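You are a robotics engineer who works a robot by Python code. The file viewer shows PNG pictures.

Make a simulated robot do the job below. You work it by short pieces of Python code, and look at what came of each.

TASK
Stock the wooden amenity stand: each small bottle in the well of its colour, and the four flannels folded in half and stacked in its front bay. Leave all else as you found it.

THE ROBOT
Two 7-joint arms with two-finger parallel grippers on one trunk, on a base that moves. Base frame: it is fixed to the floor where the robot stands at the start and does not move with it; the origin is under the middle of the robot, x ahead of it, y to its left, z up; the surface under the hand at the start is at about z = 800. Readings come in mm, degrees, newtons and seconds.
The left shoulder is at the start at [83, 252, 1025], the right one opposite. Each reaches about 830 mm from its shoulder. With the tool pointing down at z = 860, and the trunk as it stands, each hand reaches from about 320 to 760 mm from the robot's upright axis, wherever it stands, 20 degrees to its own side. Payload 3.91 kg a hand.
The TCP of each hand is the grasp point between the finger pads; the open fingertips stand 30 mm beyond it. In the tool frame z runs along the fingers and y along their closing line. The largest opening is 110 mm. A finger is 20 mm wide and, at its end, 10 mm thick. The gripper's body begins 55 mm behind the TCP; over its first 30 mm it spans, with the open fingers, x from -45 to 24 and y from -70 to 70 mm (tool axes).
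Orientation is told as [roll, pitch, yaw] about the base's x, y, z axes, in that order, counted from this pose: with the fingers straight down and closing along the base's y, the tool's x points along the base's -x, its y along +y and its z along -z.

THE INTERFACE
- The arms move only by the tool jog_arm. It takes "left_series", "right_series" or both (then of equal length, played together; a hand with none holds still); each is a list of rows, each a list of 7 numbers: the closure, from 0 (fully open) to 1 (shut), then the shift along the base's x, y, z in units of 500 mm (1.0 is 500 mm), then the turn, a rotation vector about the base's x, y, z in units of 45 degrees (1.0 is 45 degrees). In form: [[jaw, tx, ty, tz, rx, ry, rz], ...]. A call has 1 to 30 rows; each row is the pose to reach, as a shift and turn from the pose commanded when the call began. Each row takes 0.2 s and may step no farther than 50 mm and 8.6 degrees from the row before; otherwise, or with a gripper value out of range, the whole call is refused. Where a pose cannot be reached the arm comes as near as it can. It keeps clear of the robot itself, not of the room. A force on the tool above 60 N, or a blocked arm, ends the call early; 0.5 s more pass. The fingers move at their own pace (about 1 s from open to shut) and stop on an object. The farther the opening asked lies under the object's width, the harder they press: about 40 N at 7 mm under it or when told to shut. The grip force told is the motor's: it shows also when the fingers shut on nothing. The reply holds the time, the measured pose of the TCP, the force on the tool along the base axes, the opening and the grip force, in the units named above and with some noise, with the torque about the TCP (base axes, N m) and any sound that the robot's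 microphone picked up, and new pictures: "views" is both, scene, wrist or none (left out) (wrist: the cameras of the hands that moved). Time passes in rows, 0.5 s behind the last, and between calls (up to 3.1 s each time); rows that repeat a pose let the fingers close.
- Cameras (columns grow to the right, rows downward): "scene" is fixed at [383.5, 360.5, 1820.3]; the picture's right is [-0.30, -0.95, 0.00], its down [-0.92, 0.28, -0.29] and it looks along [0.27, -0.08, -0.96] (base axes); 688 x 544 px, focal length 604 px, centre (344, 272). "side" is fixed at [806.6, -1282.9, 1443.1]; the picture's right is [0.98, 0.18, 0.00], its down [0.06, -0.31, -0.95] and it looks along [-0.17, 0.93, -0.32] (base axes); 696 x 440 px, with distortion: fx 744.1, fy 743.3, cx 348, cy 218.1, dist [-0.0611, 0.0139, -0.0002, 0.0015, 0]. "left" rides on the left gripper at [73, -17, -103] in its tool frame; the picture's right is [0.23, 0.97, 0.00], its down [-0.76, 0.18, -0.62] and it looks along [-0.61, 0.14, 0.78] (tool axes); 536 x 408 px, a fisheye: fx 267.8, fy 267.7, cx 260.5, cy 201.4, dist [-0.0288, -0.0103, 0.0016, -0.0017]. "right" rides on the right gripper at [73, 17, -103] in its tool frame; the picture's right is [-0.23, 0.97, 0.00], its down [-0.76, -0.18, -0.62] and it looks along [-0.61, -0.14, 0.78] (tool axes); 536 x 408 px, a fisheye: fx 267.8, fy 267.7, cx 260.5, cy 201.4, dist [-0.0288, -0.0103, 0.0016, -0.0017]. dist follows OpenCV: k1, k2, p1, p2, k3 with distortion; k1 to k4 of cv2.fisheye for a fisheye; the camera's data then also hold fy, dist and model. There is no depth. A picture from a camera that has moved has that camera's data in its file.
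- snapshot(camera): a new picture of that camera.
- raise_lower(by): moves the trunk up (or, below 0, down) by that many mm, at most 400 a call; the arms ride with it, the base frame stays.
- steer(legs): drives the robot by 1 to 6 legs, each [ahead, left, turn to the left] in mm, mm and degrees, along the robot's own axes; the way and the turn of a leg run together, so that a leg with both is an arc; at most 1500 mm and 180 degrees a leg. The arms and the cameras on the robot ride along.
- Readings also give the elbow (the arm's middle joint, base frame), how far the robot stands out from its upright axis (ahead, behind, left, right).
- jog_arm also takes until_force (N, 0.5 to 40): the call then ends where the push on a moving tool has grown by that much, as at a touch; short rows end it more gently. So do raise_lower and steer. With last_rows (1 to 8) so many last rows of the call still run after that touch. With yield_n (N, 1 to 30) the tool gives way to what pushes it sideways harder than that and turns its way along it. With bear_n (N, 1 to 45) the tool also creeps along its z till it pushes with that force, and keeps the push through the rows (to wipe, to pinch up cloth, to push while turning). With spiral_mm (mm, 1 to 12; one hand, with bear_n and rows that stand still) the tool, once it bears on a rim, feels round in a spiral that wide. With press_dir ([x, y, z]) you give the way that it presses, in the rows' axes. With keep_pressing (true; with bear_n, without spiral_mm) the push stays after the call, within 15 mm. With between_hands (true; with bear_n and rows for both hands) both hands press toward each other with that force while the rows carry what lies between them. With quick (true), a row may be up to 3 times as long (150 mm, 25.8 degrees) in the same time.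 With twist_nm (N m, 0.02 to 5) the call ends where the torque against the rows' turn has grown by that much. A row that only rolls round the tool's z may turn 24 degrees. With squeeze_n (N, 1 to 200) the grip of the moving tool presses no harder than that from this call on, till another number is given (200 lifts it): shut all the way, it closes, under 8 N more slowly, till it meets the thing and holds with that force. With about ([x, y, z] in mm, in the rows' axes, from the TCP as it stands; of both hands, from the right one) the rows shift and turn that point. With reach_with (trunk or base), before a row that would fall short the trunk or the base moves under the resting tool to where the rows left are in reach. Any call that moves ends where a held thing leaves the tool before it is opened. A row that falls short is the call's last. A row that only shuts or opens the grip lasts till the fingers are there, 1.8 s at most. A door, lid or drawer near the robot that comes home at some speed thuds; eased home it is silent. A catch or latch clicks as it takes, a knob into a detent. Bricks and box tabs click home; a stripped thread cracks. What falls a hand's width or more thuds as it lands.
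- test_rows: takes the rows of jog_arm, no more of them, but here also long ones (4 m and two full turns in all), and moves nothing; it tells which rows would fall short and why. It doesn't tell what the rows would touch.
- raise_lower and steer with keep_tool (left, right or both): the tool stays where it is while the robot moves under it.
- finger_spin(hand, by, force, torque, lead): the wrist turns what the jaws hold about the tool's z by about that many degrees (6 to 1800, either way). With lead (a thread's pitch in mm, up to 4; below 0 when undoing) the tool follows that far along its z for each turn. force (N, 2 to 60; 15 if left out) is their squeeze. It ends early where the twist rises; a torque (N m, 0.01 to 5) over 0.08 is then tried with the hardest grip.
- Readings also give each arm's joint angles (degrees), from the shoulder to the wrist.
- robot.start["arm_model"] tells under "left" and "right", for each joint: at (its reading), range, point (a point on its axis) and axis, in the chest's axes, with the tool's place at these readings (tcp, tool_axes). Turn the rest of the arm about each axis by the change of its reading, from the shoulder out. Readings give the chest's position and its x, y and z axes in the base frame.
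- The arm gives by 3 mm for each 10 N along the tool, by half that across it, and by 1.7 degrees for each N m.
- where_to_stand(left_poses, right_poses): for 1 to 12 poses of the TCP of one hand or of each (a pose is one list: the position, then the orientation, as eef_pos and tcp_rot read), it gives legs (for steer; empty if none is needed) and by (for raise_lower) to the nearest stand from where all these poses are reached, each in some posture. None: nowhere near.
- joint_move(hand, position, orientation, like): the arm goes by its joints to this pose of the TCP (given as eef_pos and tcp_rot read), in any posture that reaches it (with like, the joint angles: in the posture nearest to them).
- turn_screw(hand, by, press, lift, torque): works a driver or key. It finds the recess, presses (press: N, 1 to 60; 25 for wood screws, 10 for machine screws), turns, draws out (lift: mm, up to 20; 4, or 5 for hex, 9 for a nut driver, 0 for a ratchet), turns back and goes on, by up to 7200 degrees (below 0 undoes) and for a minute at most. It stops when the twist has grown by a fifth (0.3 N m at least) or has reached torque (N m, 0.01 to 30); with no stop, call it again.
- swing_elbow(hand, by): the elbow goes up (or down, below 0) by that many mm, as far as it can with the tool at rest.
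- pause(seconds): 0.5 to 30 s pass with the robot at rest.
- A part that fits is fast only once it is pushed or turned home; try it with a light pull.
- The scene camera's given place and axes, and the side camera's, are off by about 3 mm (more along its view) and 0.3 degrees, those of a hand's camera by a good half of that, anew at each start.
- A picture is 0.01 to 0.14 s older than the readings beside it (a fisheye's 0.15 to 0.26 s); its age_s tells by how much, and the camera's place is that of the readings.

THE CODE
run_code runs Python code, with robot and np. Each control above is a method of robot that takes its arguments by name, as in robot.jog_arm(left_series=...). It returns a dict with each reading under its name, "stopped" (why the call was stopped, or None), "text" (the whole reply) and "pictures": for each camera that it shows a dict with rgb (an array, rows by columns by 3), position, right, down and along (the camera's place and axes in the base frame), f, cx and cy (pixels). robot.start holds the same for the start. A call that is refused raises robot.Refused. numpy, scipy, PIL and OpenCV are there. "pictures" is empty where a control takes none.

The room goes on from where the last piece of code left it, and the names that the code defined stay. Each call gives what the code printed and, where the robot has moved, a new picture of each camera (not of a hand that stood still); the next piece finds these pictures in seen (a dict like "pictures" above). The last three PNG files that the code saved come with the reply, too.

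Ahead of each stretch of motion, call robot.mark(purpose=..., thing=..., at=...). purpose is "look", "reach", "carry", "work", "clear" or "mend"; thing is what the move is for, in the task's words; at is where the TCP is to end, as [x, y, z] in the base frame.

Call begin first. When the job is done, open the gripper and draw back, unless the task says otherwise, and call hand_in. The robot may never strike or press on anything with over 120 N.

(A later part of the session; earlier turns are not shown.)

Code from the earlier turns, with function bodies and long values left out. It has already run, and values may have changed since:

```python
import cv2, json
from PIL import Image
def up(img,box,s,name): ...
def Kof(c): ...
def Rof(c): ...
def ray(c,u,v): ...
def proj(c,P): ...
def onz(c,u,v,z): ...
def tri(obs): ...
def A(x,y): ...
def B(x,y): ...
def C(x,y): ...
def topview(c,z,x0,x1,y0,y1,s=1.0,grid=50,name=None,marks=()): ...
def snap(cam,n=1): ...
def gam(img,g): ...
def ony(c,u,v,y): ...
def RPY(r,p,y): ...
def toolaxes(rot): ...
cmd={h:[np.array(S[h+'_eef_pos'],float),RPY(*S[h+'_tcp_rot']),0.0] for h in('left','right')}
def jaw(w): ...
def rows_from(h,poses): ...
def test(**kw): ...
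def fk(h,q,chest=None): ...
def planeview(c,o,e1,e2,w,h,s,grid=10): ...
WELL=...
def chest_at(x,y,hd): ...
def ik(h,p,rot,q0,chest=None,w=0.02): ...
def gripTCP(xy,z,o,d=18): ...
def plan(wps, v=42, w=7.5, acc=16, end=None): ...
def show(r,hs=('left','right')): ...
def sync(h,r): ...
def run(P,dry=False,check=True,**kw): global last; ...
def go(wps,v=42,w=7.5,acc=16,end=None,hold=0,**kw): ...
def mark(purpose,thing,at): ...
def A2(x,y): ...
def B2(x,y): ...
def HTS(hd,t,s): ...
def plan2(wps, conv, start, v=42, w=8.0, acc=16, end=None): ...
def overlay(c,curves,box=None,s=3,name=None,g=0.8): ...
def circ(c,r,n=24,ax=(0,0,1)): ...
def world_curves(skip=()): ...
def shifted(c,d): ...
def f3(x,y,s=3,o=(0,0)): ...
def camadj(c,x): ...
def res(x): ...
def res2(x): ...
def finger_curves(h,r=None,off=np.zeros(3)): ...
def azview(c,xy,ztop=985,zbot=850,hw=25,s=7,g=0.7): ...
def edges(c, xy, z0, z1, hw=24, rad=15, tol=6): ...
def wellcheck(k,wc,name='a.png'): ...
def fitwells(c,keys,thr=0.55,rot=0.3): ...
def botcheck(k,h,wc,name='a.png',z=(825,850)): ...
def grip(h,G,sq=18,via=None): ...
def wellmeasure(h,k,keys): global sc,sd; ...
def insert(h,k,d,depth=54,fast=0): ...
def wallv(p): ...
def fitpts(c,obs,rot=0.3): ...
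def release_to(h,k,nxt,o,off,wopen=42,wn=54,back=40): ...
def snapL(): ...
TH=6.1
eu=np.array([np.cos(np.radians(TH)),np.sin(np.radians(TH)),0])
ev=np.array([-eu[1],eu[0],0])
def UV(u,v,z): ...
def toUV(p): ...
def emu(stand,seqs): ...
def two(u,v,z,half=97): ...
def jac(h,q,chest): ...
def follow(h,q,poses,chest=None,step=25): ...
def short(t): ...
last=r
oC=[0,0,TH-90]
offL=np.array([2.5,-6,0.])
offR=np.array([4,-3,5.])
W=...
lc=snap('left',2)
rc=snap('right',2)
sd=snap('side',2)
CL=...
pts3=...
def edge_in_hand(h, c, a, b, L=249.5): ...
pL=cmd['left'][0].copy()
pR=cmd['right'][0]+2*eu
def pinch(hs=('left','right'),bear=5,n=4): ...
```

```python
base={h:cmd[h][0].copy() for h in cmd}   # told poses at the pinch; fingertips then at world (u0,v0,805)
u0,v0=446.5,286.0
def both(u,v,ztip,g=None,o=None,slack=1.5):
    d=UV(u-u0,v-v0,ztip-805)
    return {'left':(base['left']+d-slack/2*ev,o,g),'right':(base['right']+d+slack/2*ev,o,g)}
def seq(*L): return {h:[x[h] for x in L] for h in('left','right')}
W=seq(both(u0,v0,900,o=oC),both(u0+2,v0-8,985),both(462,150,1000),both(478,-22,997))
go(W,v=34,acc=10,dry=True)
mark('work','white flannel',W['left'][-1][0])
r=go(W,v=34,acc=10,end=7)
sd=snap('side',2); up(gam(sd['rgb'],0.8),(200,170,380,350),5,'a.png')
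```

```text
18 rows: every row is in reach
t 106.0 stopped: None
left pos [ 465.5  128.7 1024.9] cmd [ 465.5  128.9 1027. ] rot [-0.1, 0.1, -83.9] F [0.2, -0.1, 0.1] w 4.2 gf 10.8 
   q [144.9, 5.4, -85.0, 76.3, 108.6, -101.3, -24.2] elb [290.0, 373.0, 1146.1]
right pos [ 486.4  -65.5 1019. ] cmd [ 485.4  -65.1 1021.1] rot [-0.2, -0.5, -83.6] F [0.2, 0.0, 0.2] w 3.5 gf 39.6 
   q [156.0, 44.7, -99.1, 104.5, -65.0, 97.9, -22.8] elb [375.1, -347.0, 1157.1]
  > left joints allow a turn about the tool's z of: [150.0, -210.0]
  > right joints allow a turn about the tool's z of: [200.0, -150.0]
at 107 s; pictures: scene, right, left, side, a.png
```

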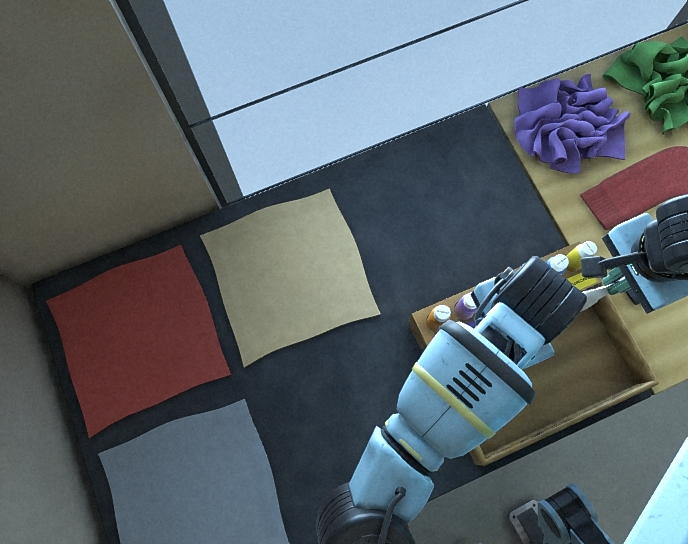

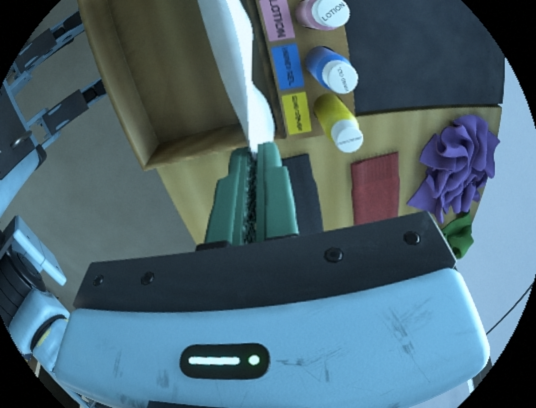

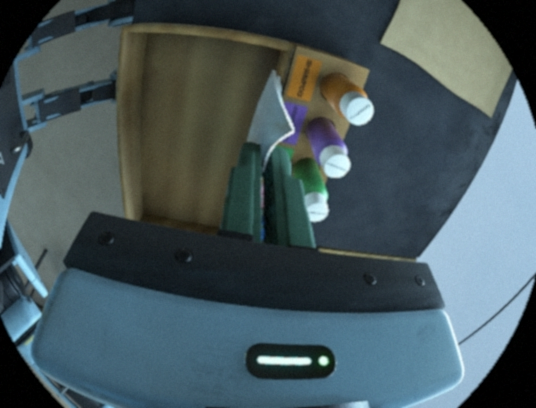

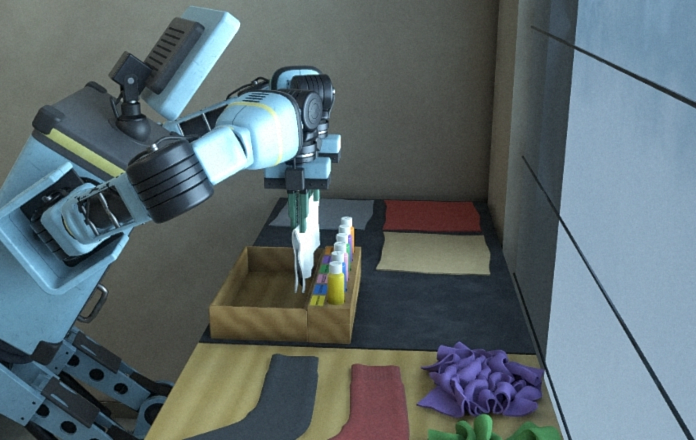

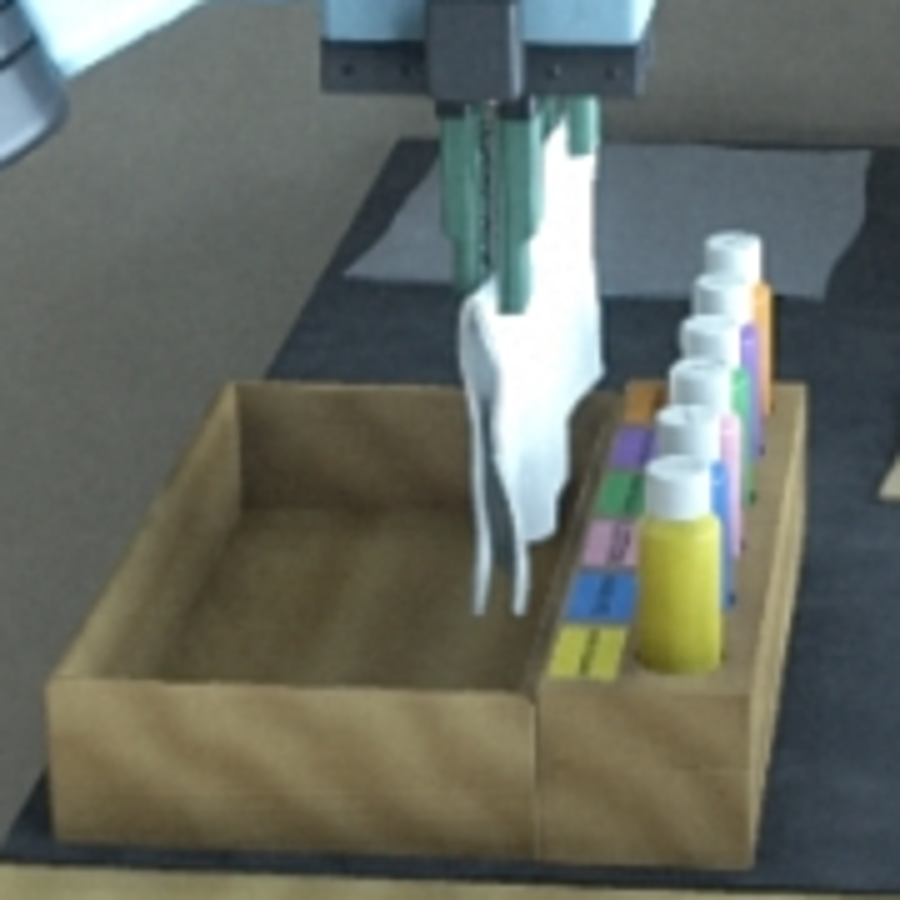

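```python
def onv(c,uv,v):
    d=ray(c,*uv); p=np.array(c['position'],float); P=p+d*(v-p@ev)/(d@ev); return np.array([P@eu,v,P[2]])
def onu(c,uv,u):
    d=ray(c,*uv); p=np.array(c['position'],float); P=p+d*(u-p@eu)/(d@eu); return np.array([u,P@ev,P[2]])
o5=(200,170)
print('told uv',toUV(last['left_eef_pos']),toUV(last['right_eef_pos']))
print('edge R',onv(sd,f3(480,613,5,o5),-146),onv(sd,f3(520,613,5,o5),-146),'edge L',onv(sd,f3(603,374,5,o5),102))
print('tip R',onv(sd,f3(513,312,5,o5),-130),'tip L',onv(sd,f3(583,154,5,o5),63))
print('floor far corner',onv(sd,f3(241,510,5,o5),127),'top',onv(sd,f3(237,386,5,o5),127),'near wall',onv(sd,f3(50,682,5,o5),-172),onv(sd,f3(535,692,5,o5),-172),onv(sd,f3(537,860,5,o5),-172))
lc=snap('left',2); rc=snap('right',2)
bay=[np.array([UV(u,v,z) for u,v in zip(np.linspace(a[0],b[0],25),np.linspace(a[1],b[1],25))]) for z in(868,810) for a,b in [((327,127),(492,127)),((327,-166),(492,-166)),((327,127),(327,-166)),((492,127),(492,-166))]]
Image.fromarray(np.hstack([overlay(shifted(lc,offL),bay,(100,0,400,280),2),overlay(shifted(rc,offR),bay,(60,0,380,280),2)])).save('a.png')
```

```text
told uv [476.5  78.5] [ 476.7 -116.8]
edge R [ 474.7 -146.   887.8] [ 489.3 -146.   888.4] edge L [490.9 102.  887.2]
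tip R [ 486.8 -130.   997.8] tip L [488.6  63.  996.7]
floor far corner [326.7 127.  808.8] top [327.6 127.  867.2] near wall [ 321.8 -172.   866.6] [ 497.8 -172.   869.7] [ 497.2 -172.   802.7]
at 107 s; pictures: a.png
```

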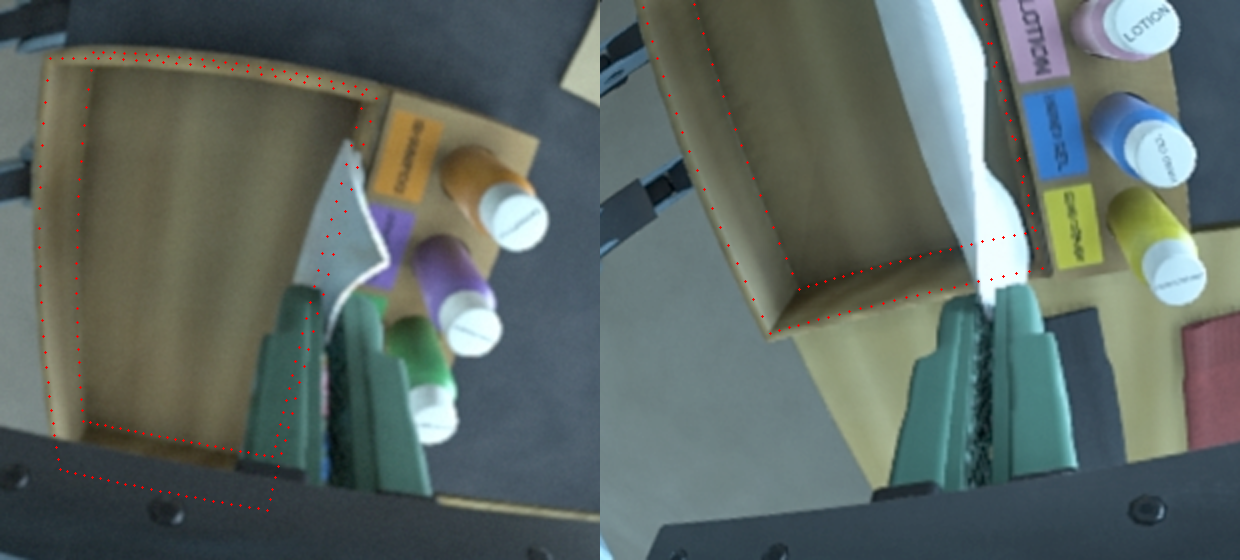

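```python
vb=-21
W=seq(both(475,vb,948),both(467,vb,922),both(453,vb,905),both(421,vb,876),both(387,vb,843),both(363,vb,819))
mark('carry','white flannel',W['left'][-1][0])
r=go(W,v=22,acc=8,end=6)
sd=snap('side',2); up(gam(sd['rgb'],0.8),(190,190,370,350),5,'a.png')
```

```text
t 109.9 stopped: None
left pos [351.2 118.1 847. ] cmd [351.1 117.7 849. ] rot [0.0, 0.1, -83.8] F [0.7, -0.7, 2.0] w 4.2 gf 10.0 
   q [132.4, 13.0, -95.7, 112.7, 95.8, -83.5, 1.2] elb [295.0, 420.1, 1068.9]
right pos [371.1 -76.2 841.5] cmd [370.9 -76.3 843.1] rot [0.2, 0.0, -83.6] F [1.4, 0.5, 4.0] w 3.8 gf 39.9 
   q [143.2, 52.3, -109.4, 138.0, -85.6, 78.6, 0.8] elb [378.8, -378.8, 1090.0]
  > left joints allow a turn about the tool's z of: [170.0, -170.0]
  > right joints allow a turn about the tool's z of: [170.0, -170.0]
at 110 s; pictures: scene, right, left, side, a.png
```

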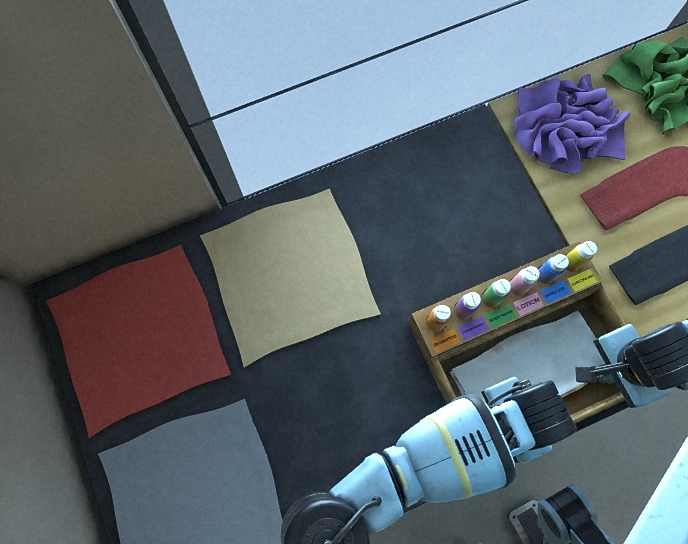

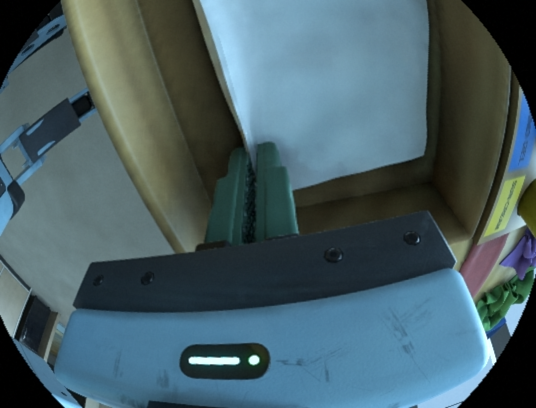

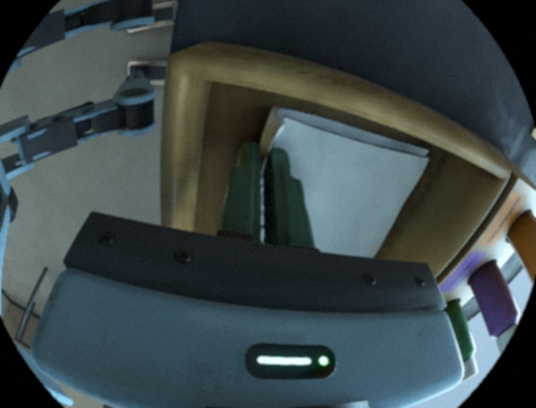

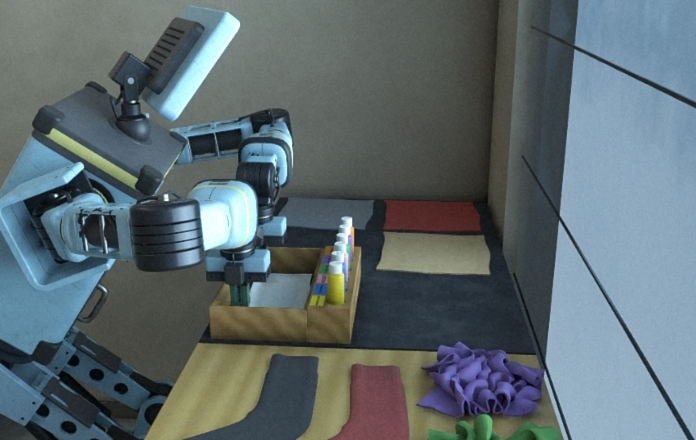

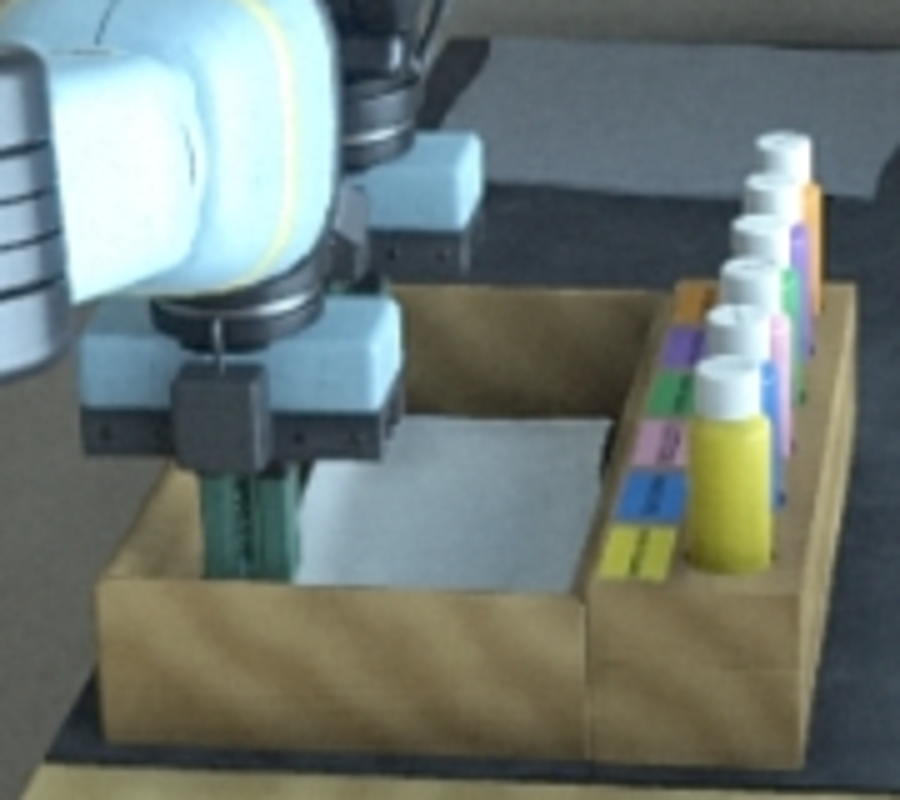

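```python
def gap(h,P):
    o=follow(h,last[h+'_joint angles'],[(p,ro) for p,ro,g in P[h][::2]+[P[h][-1]]]); return round(min(711-80-toUV(a[1])[1] for a in o))
def letgo(name):
    pl,pr=cmd['left'][0].copy(),cmd['right'][0].copy()
    mark('clear',name,pl+[0,0,90])
    P={h:[(p+[0,0,3],cmd[h][1],1.0),(p+[0,0,4],cmd[h][1],jaw(12)),(p+[0,0,5],cmd[h][1],jaw(22)),(p+[0,0,9],cmd[h][1],jaw(24)),(p+[0,0,20],cmd[h][1],jaw(24)),(p+[0,0,38],cmd[h][1],jaw(24))] for h,p in(('left',pl),('right',pr))}
    return P,pl,pr
P,pl,pr=letgo('white flannel')
gpt=UV(438.5,471,835); oG=[0,0,TH-90-3.3]
sv={h:list(cmd[h]) for h in cmd}
for h in cmd: cmd[h]=list(P[h][-1])
waitR=UV(400,-100,985)
P2=plan({'left':[(pl+UV(5,10,95),None,None),(UV(410,240,950),None,jaw(70)),(gpt+UV(0,-40,45),oG,0.0),(gpt+[0,0,5],oG,0.0)],
         'right':[(pr+UV(5,0,95),None,None),(waitR,None,jaw(40)),(waitR,None,None),(waitR,None,None)]},acc=40,end=8)
cmd.update(sv)
P={h:P[h]+P2[h] for h in P}
print('wall gap',gap('left',P)); run(P,dry=True)
```

```text
wall gap 31
21 rows: every row is in reach
at 110 s; pictures: scene, side
```

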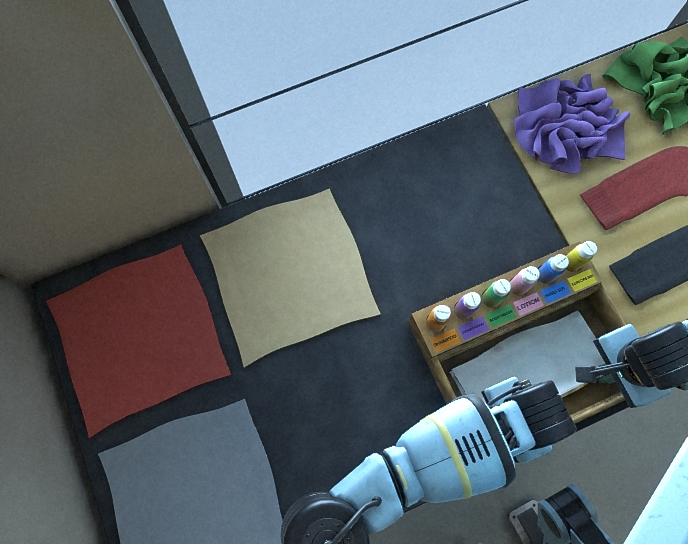

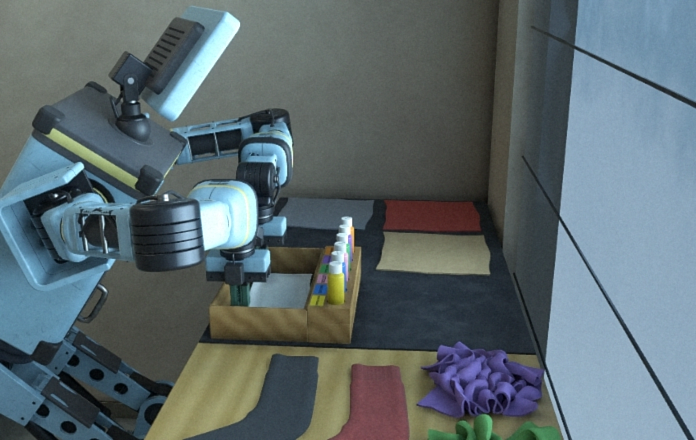

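```python
def letgo(name,rise=100):
    pl,pr=cmd['left'][0].copy(),cmd['right'][0].copy()
    mark('clear',name,pl+[0,0,rise])
    prof=[(3,0),(4,12),(5,22),(9,24),(20,24),(40,24),(0.4*rise+28,24),(0.75*rise+15,24),(rise,24)]
    P={h:[(p+[0,0,dz],cmd[h][1],jaw(w)) for dz,w in prof] for h,p in(('left',pl),('right',pr))}
    return run(P)
r=letgo('white flannel',90)
```

```text
t 112.1 stopped: None
left pos [350.7 118.4 936.9] cmd [351.1 117.7 939. ] rot [0.0, 0.1, -83.8] F [-0.1, -0.2, 0.0] w 25.0 gf 0.0 
   q [139.8, 13.4, -87.3, 109.9, 106.3, -90.7, -0.8] elb [285.0, 419.0, 1114.9]
right pos [370.9 -76.4 931.2] cmd [370.9 -76.3 933.1] rot [0.1, -0.3, -83.6] F [0.2, -0.3, 0.5] w 23.7 gf 0.1 
   q [150.3, 52.9, -98.0, 134.8, -70.1, 88.6, -1.9] elb [366.0, -384.1, 1120.0]
  > left joints allow a turn about the tool's z of: [170.0, -190.0]
  > right joints allow a turn about the tool's z of: [180.0, -170.0]
at 112 s; pictures: scene, right, left, side
```

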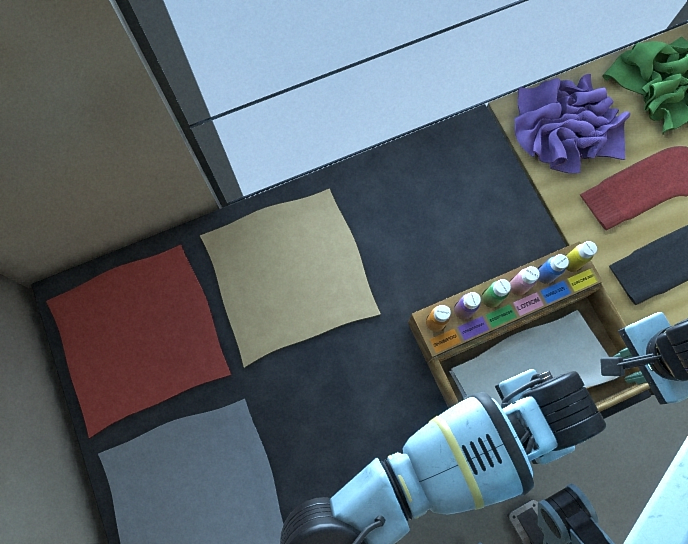

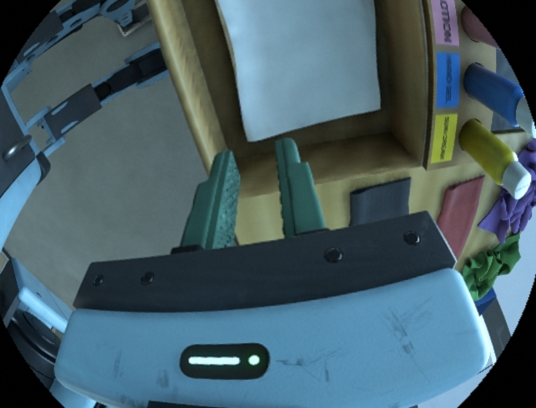

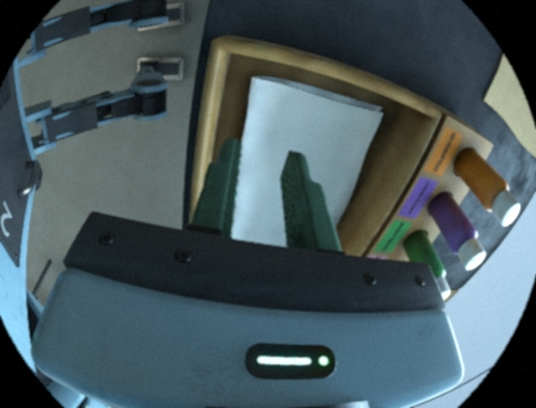

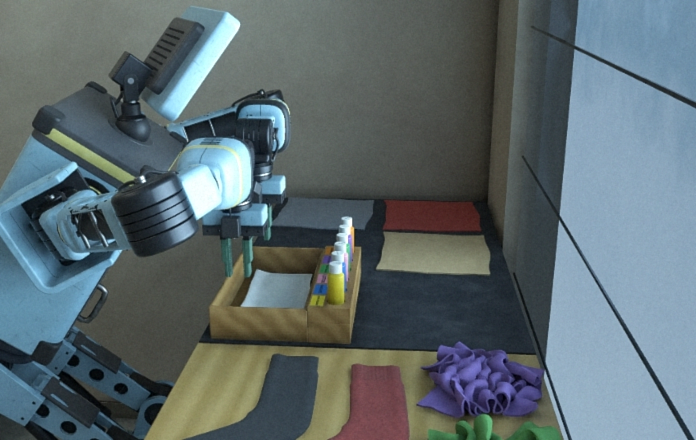

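```python
for h in cmd: cmd[h][0]=cmd[h][0]-[0,0,2]
P=plan({'left':[(UV(400,220,935),None,jaw(60)),(gpt+UV(-3,-60,55),oG,0.0),(gpt+[0,0,4],oG,0.0)]},end=7)
print('wall gap',gap('left',P))
mark('reach','grey flannel',gpt)
r=run(P)
def uvview(c,z,u0,u1,v0,v1,s=2.5,grid=20,name=None,g=0.8):
    c=dict(c); c['rgb']=gam(c['rgb'],g)
    im=planeview(c,UV(u1,v1,z),-ev,-eu,v1-v0,u1-u0,s,grid=0); ov=im.copy()
    for u in np.arange(np.ceil(u0/grid)*grid,u1,grid):
        r_=int((u1-u)*s); cv2.line(ov,(0,r_),(im.shape[1],r_),(255,255,0),1)
        for q in(im,ov): cv2.putText(q,str(int(u)),(2,r_-2),0,0.4,(255,255,0),1)
    for v in np.arange(np.ceil(v0/grid)*grid,v1,grid):
        r_=int((v1-v)*s); cv2.line(ov,(r_,0),(r_,im.shape[0]),(255,255,0),1)
        for q in(im,ov): cv2.putText(q,str(int(v)),(r_+2,12),0,0.4,(255,255,0),1)
    im=cv2.addWeighted(im,.78,ov,.22,0)
    if name: Image.fromarray(im).save(name)
    return im
sc=snap('scene',2); uvview(sc,813,300,580,-200,160,3,name='a.png')
```

```text
wall gap 31
t 115.5 stopped: None
left pos [385.6 515.3 838.3] cmd [386.  514.9 839. ] rot [-0.1, 0.4, -87.3] F [0.0, -0.1, 0.1] w 109.4 gf 0.1 
   q [127.5, 62.7, -93.6, 101.0, 90.9, -89.2, -62.9] elb [94.1, 613.1, 1033.1]
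  > left joints allow a turn about the tool's z of: [110.0, -230.0]
at 116 s; pictures: scene, left, side, a.png
```

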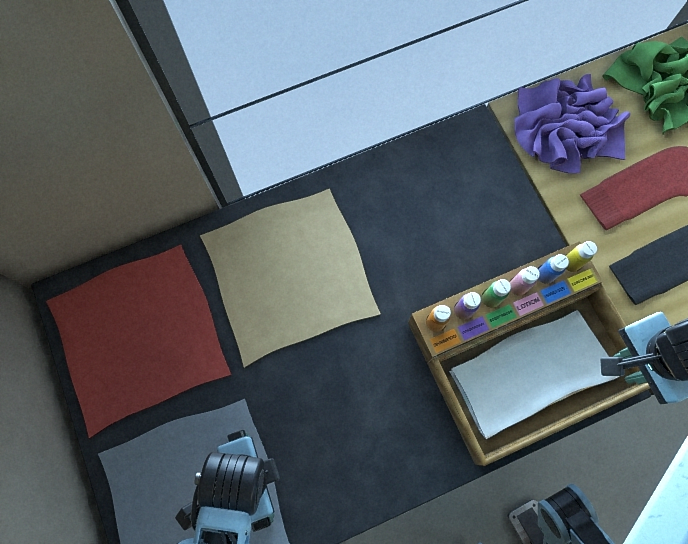

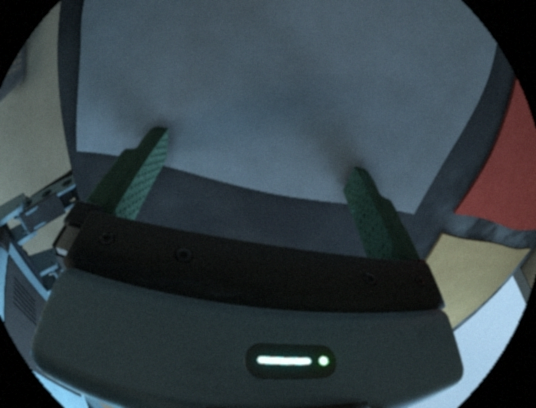

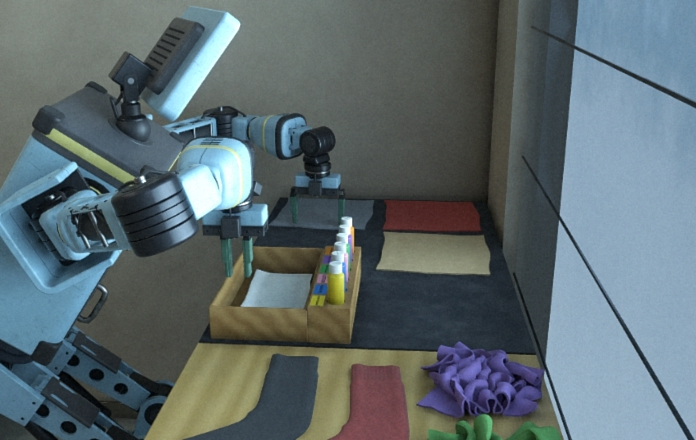

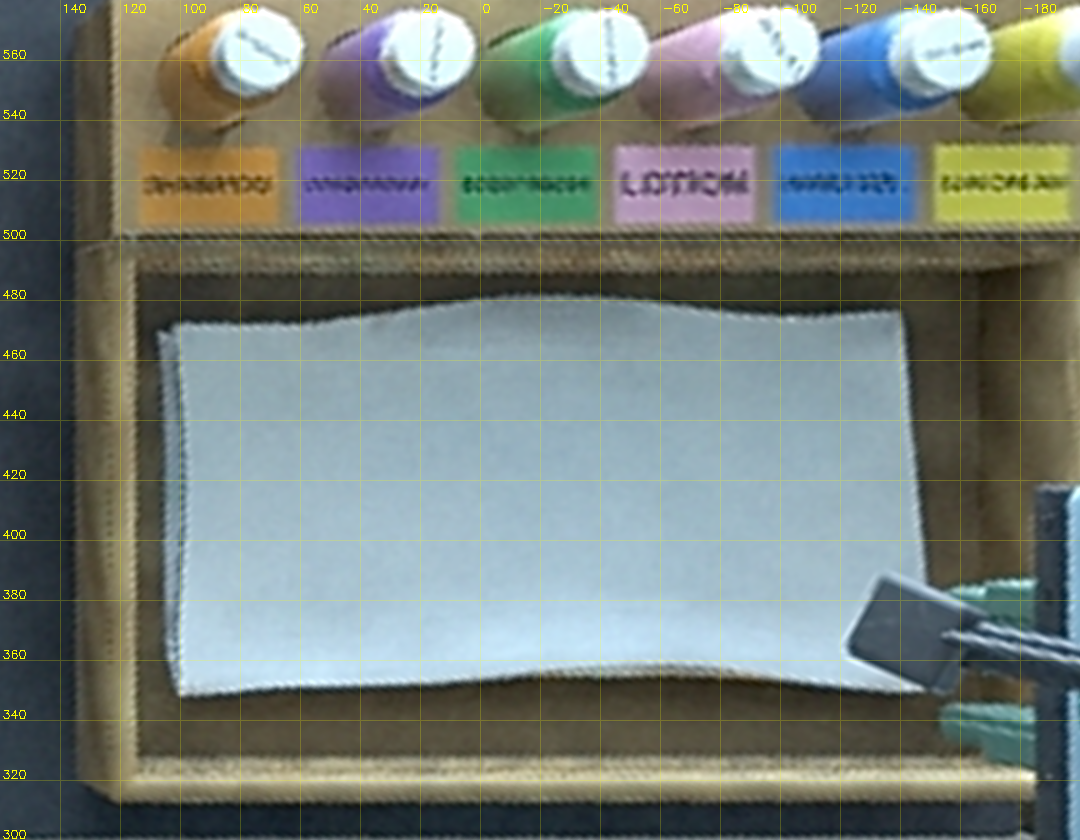

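```python
p0=cmd['left'][0].copy(); p0[2]=836.5
pe=p0+UV(9,-275,0)
st=[(p0,cmd['left'][1],0.0)]*3
sv=list(cmd['left']); cmd['left'][0]=p0.copy()
P=plan({'left':[(pe,oC,None)]},v=26,acc=8); cmd['left']=sv
P={'left':st+P['left']}
mark('carry','grey flannel',pe)
r=run(P,bear_n=4)
```

```text
t 119.3 stopped: None
left pos [423.9 244.5 835.2] cmd [423.9 244.5 835.2] rot [0.2, 0.7, -84.0] F [-0.9, 4.3, 4.6] w 109.4 gf 0.0 
   q [123.3, 28.6, -88.8, 104.6, 88.8, -91.5, -22.0] elb [252.9, 499.0, 1019.9]
  > left joints allow a turn about the tool's z of: [150.0, -190.0]
at 119 s; pictures: scene, left, side
```

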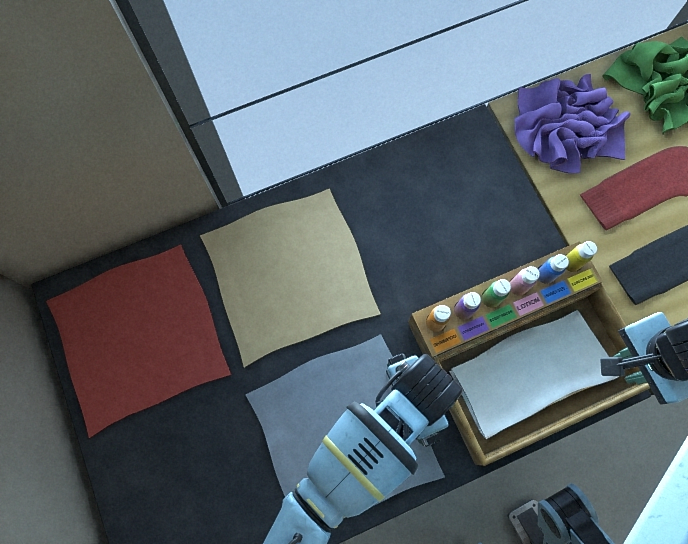

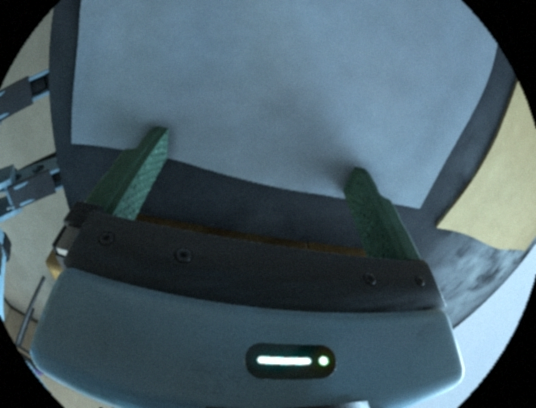

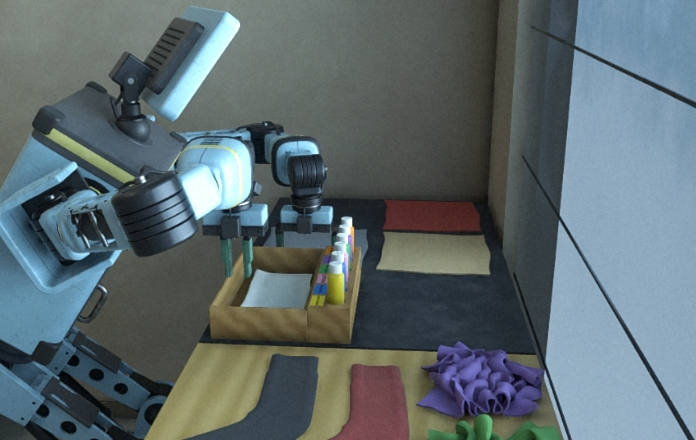

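```python
sc=snap('scene',3); uvview(sc,805,290,620,120,460,3,name='a.png')
```

```text
at 119 s; pictures: a.png
```

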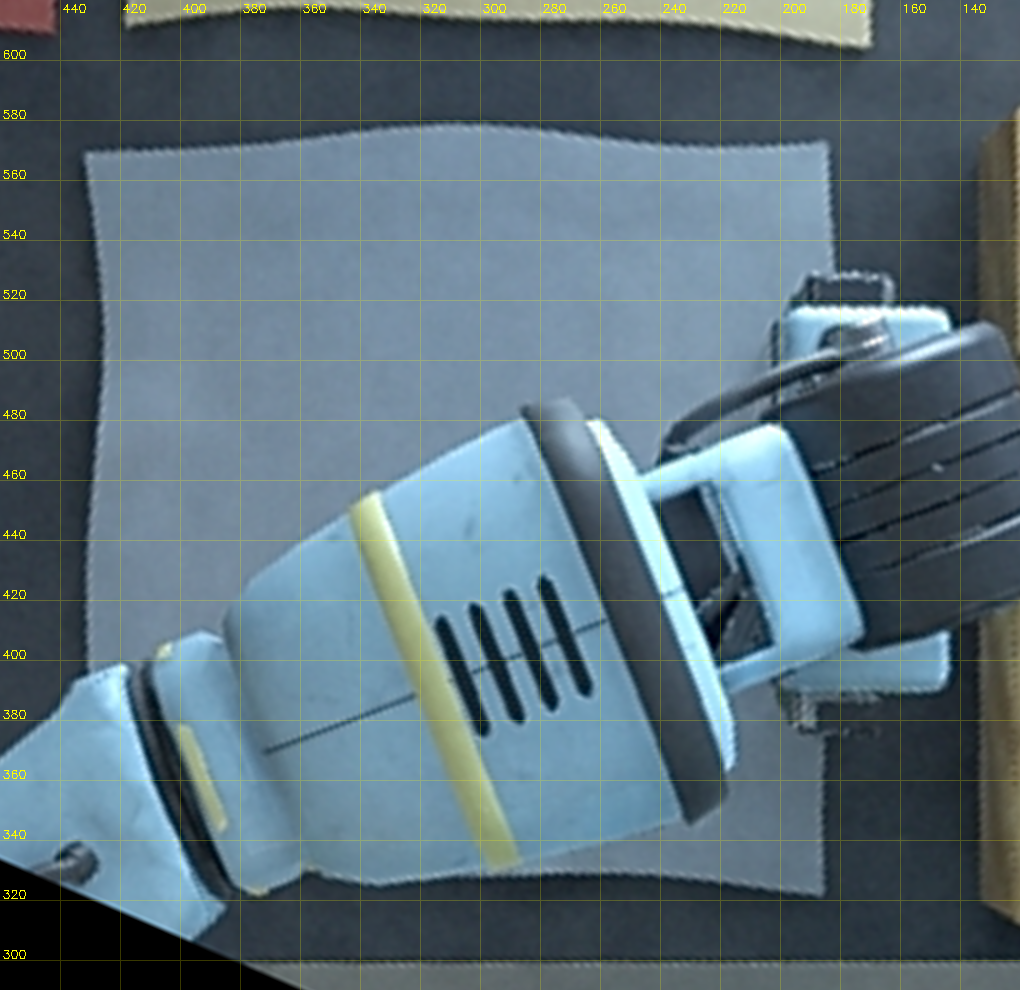

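```python
def to_pinch(name,wl,wr,viaL,extraR=None):
    pL=UV(wl[0]-0.5,wl[1]+9,839); pR=UV(wr[0]-3.5,wr[1]+5.5,832.5)
    a=toUV(pL)-toUV(pR); yaw=TH-90-np.degrees(np.arctan2(a[0],a[1])); o=[0,0,yaw]
    pr=cmd['right'][0]
    W={'left':viaL(pL,o)+[(pL,o,jaw(40))],
       'right':[(UV(toUV(pr)[0]+12,toUV(pr)[1]+50,pr[2]+5),None,jaw(40)),(pR+UV(-15,-75,98),o,None),(pR+UV(0,-6,40),o,None),(pR,o,None)]}
    P=plan(W,end=6); print('wall gap',gap('left',P))
    mark('reach',name,pL+[0,0,-4]); return run(P)
p0=cmd['left'][0].copy()
r=to_pinch('grey flannel',(446,401),(449,207),lambda pL,o:[(p0+[0,0,16],None,None),(pL+UV(0,-50,35),o,jaw(50)),(pL+UV(0,-3,18),o,jaw(40))])
def handviews():
    global lc,rc
    lc=snap('left',2); rc=snap('right',2); ims=[]
    for h,c,off in(('left',lc,30),('right',rc,30)):
        p=np.array(last[h+'_eef_pos']); u,v=toUV(p); z=(806.5 if h=='left' else 799.7)
        ims.append(uvview(c,z,u-150,u+150,v-70,v+70,3.5,grid=10)); print(h,'tcp',toUV(p))
    Image.fromarray(np.hstack(ims)).save('a.png')
handviews()
```

```text
wall gap 48
t 122.7 stopped: None
left pos [399.1 453.3 837.3] cmd [399.4 455.  839. ] rot [-0.1, -0.6, -83.9] F [-0.1, 0.0, 0.1] w 39.0 gf 0.0 
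   q [121.4, 56.6, -85.9, 104.1, 89.4, -91.6, -50.3] elb [125.9, 599.9, 1016.9]
right pos [421.4 258.8 831.9] cmd [420.4 258.6 832.5] rot [0.2, -0.4, -83.6] F [0.5, -0.2, 0.2] w 39.7 gf 0.1 
   q [133.7, -7.7, -103.1, 73.2, -76.9, 79.6, -3.9] elb [404.1, -43.9, 1071.9]
  > left joints allow a turn about the tool's z of: [120.0, -220.0]
  > right joints allow a turn about the tool's z of: [110.0, -170.0]
left tcp [445.  408.3]
right tcp [446.5 212.6]
at 123 s; pictures: scene, right, left, side, a.png
```

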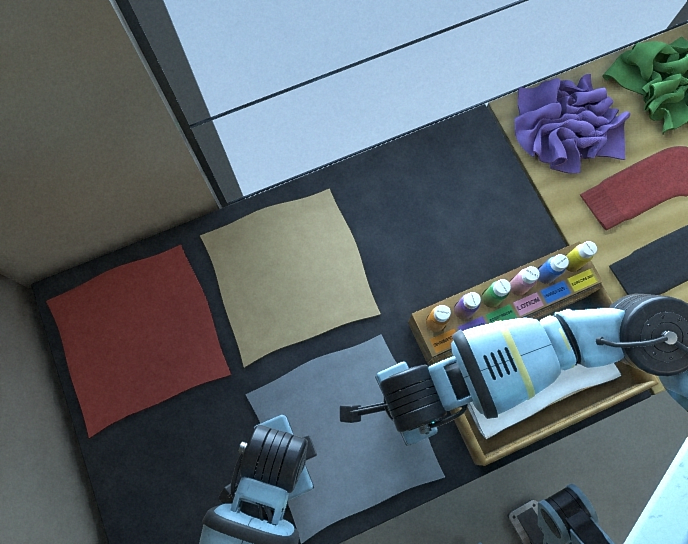

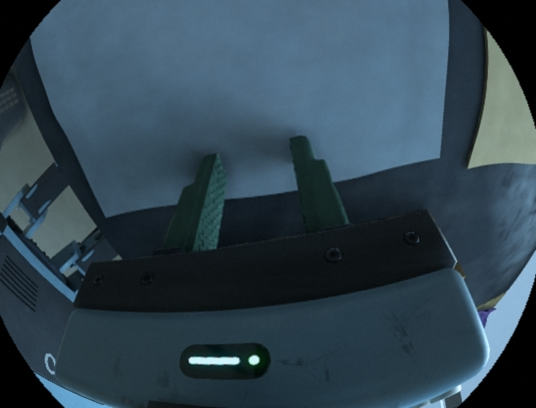

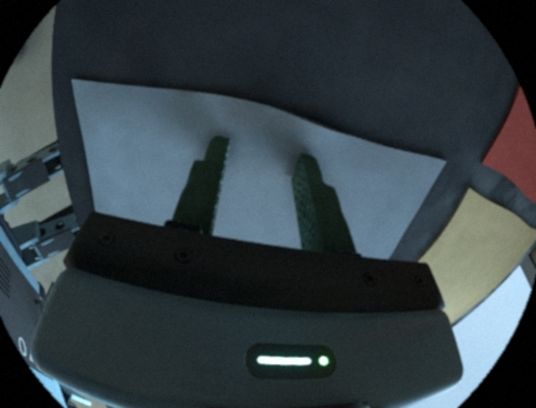

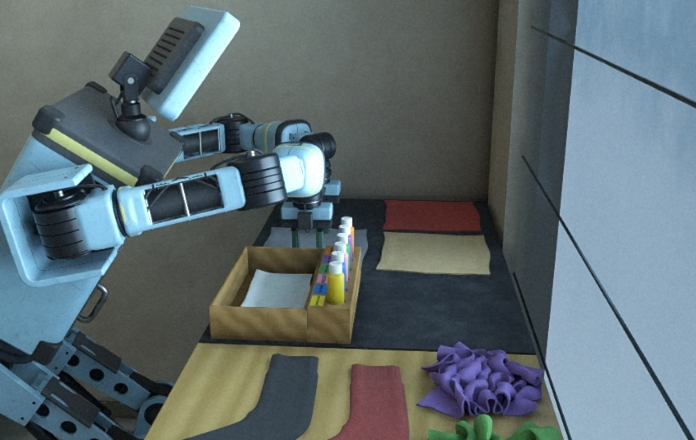

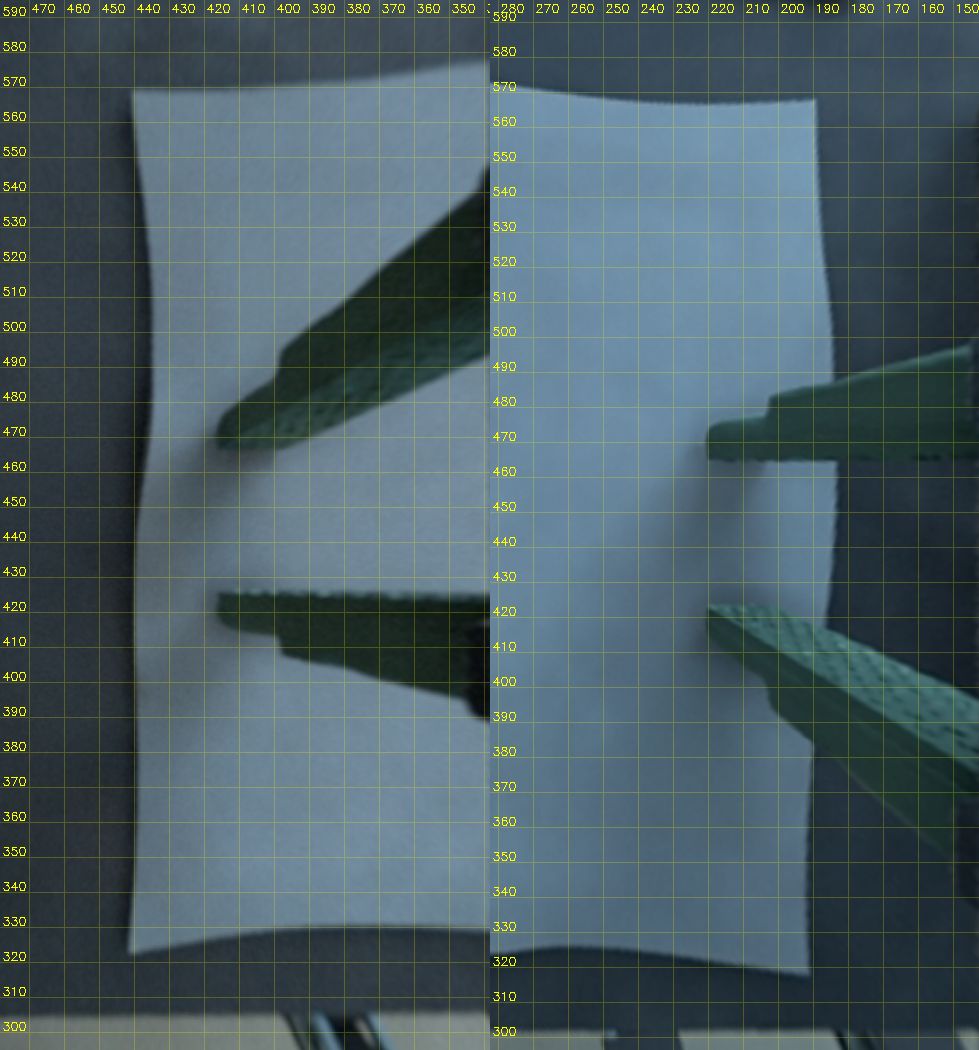

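```python
def pinch(dl=(0,0),dr=(0,0),bear=5,n=3):
    P={}
    for h,d in(('left',dl),('right',dr)):
        p=cmd[h][0]+UV(d[0],d[1],-1); P[h]=[(p,cmd[h][1],cmd[h][2])]*n+[(p,cmd[h][1],1.0)]*2
    r=run(P,check=False,bear_n=bear,squeeze_n=40)
    assert all(2<r[h+'_gripper_width']<7 for h in P); return r
def lift_over(name,uu,vv):
    global base,u0,v0
    base={h:cmd[h][0].copy() for h in cmd}; u0,v0=uu,vv
    # square the pair to the bay on the way
    W=seq(both(u0,v0,900),both(u0+2,v0-8,985,o=oC),both((u0+478)/2,150,1000),both(476,vb-1,990))
    du=(toUV(base['left'])[0]-toUV(base['right'])[0])
    global skew; skew=du
    for h,sg in(('left',-1),('right',1)):
        W[h]=[(p+sg*f*du/2*eu,o,g) for (p,o,g),f in zip(W[h],(0,0.5,1,1))]
        base[h]=base[h]+sg*du/2*eu
    mark('work',name,W['left'][-1][0])
    r=go(W,v=36,acc=11,end=7)
    global sd; sd=snap('side',2); up(gam(sd['rgb'],0.8),(200,170,380,350),5,'a.png'); return r
mark('reach','grey flannel',cmd['left'][0]+[0,0,-4])
r=pinch(dl=(1.5,0))
r=lift_over('grey flannel',448.5,304)
print(toUV(last['left_eef_pos']),toUV(last['right_eef_pos']))
```

```text
t 128.6 stopped: None
left pos [400.9 453.  835.5] cmd [400.9 453.  835.5] rot [0.0, -0.7, -83.7] F [-0.3, 0.3, 6.6] w 4.2 gf 13.5 
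   q [120.8, 56.3, -85.6, 103.7, 89.0, -91.5, -50.3] elb [128.0, 599.0, 1015.1]
right pos [420.4 258.8 829. ] cmd [420.4 258.8 829. ] rot [-0.2, -0.1, -83.5] F [-0.6, 0.6, 4.1] w 4.2 gf 11.7 
   q [133.2, -7.6, -103.0, 73.1, -77.0, 79.4, -4.1] elb [405.0, -45.0, 1069.9]
  > left joints allow a turn about the tool's z of: [120.0, -220.0]
  > right joints allow a turn about the tool's z of: [130.0, -170.0]
t 132.7 stopped: None
left pos [ 462.8  131.8 1016.9] cmd [ 462.3  131.  1020.5] rot [-0.3, 0.1, -84.3] F [-0.1, -0.1, 0.1] w 3.8 gf 12.7 
   q [144.8, 6.4, -86.1, 78.1, 109.1, -100.1, -24.1] elb [288.9, 377.9, 1145.0]
right pos [ 483.8  -61.3 1011.7] cmd [ 482.9  -61.6 1014. ] rot [-0.1, 0.0, -84.2] F [0.2, 0.0, 0.0] w 4.2 gf 11.2 
   q [149.8, 45.2, -92.0, 105.7, -68.1, 100.5, -19.7] elb [385.2, -346.2, 1135.0]
  > left joints allow a turn about the tool's z of: [150.0, -210.0]
  > right joints allow a turn about the tool's z of: [190.0, -150.0]
[474.2  81.9] [ 474.5 -112.4]
at 133 s; pictures: scene, right, left, side, a.png
```

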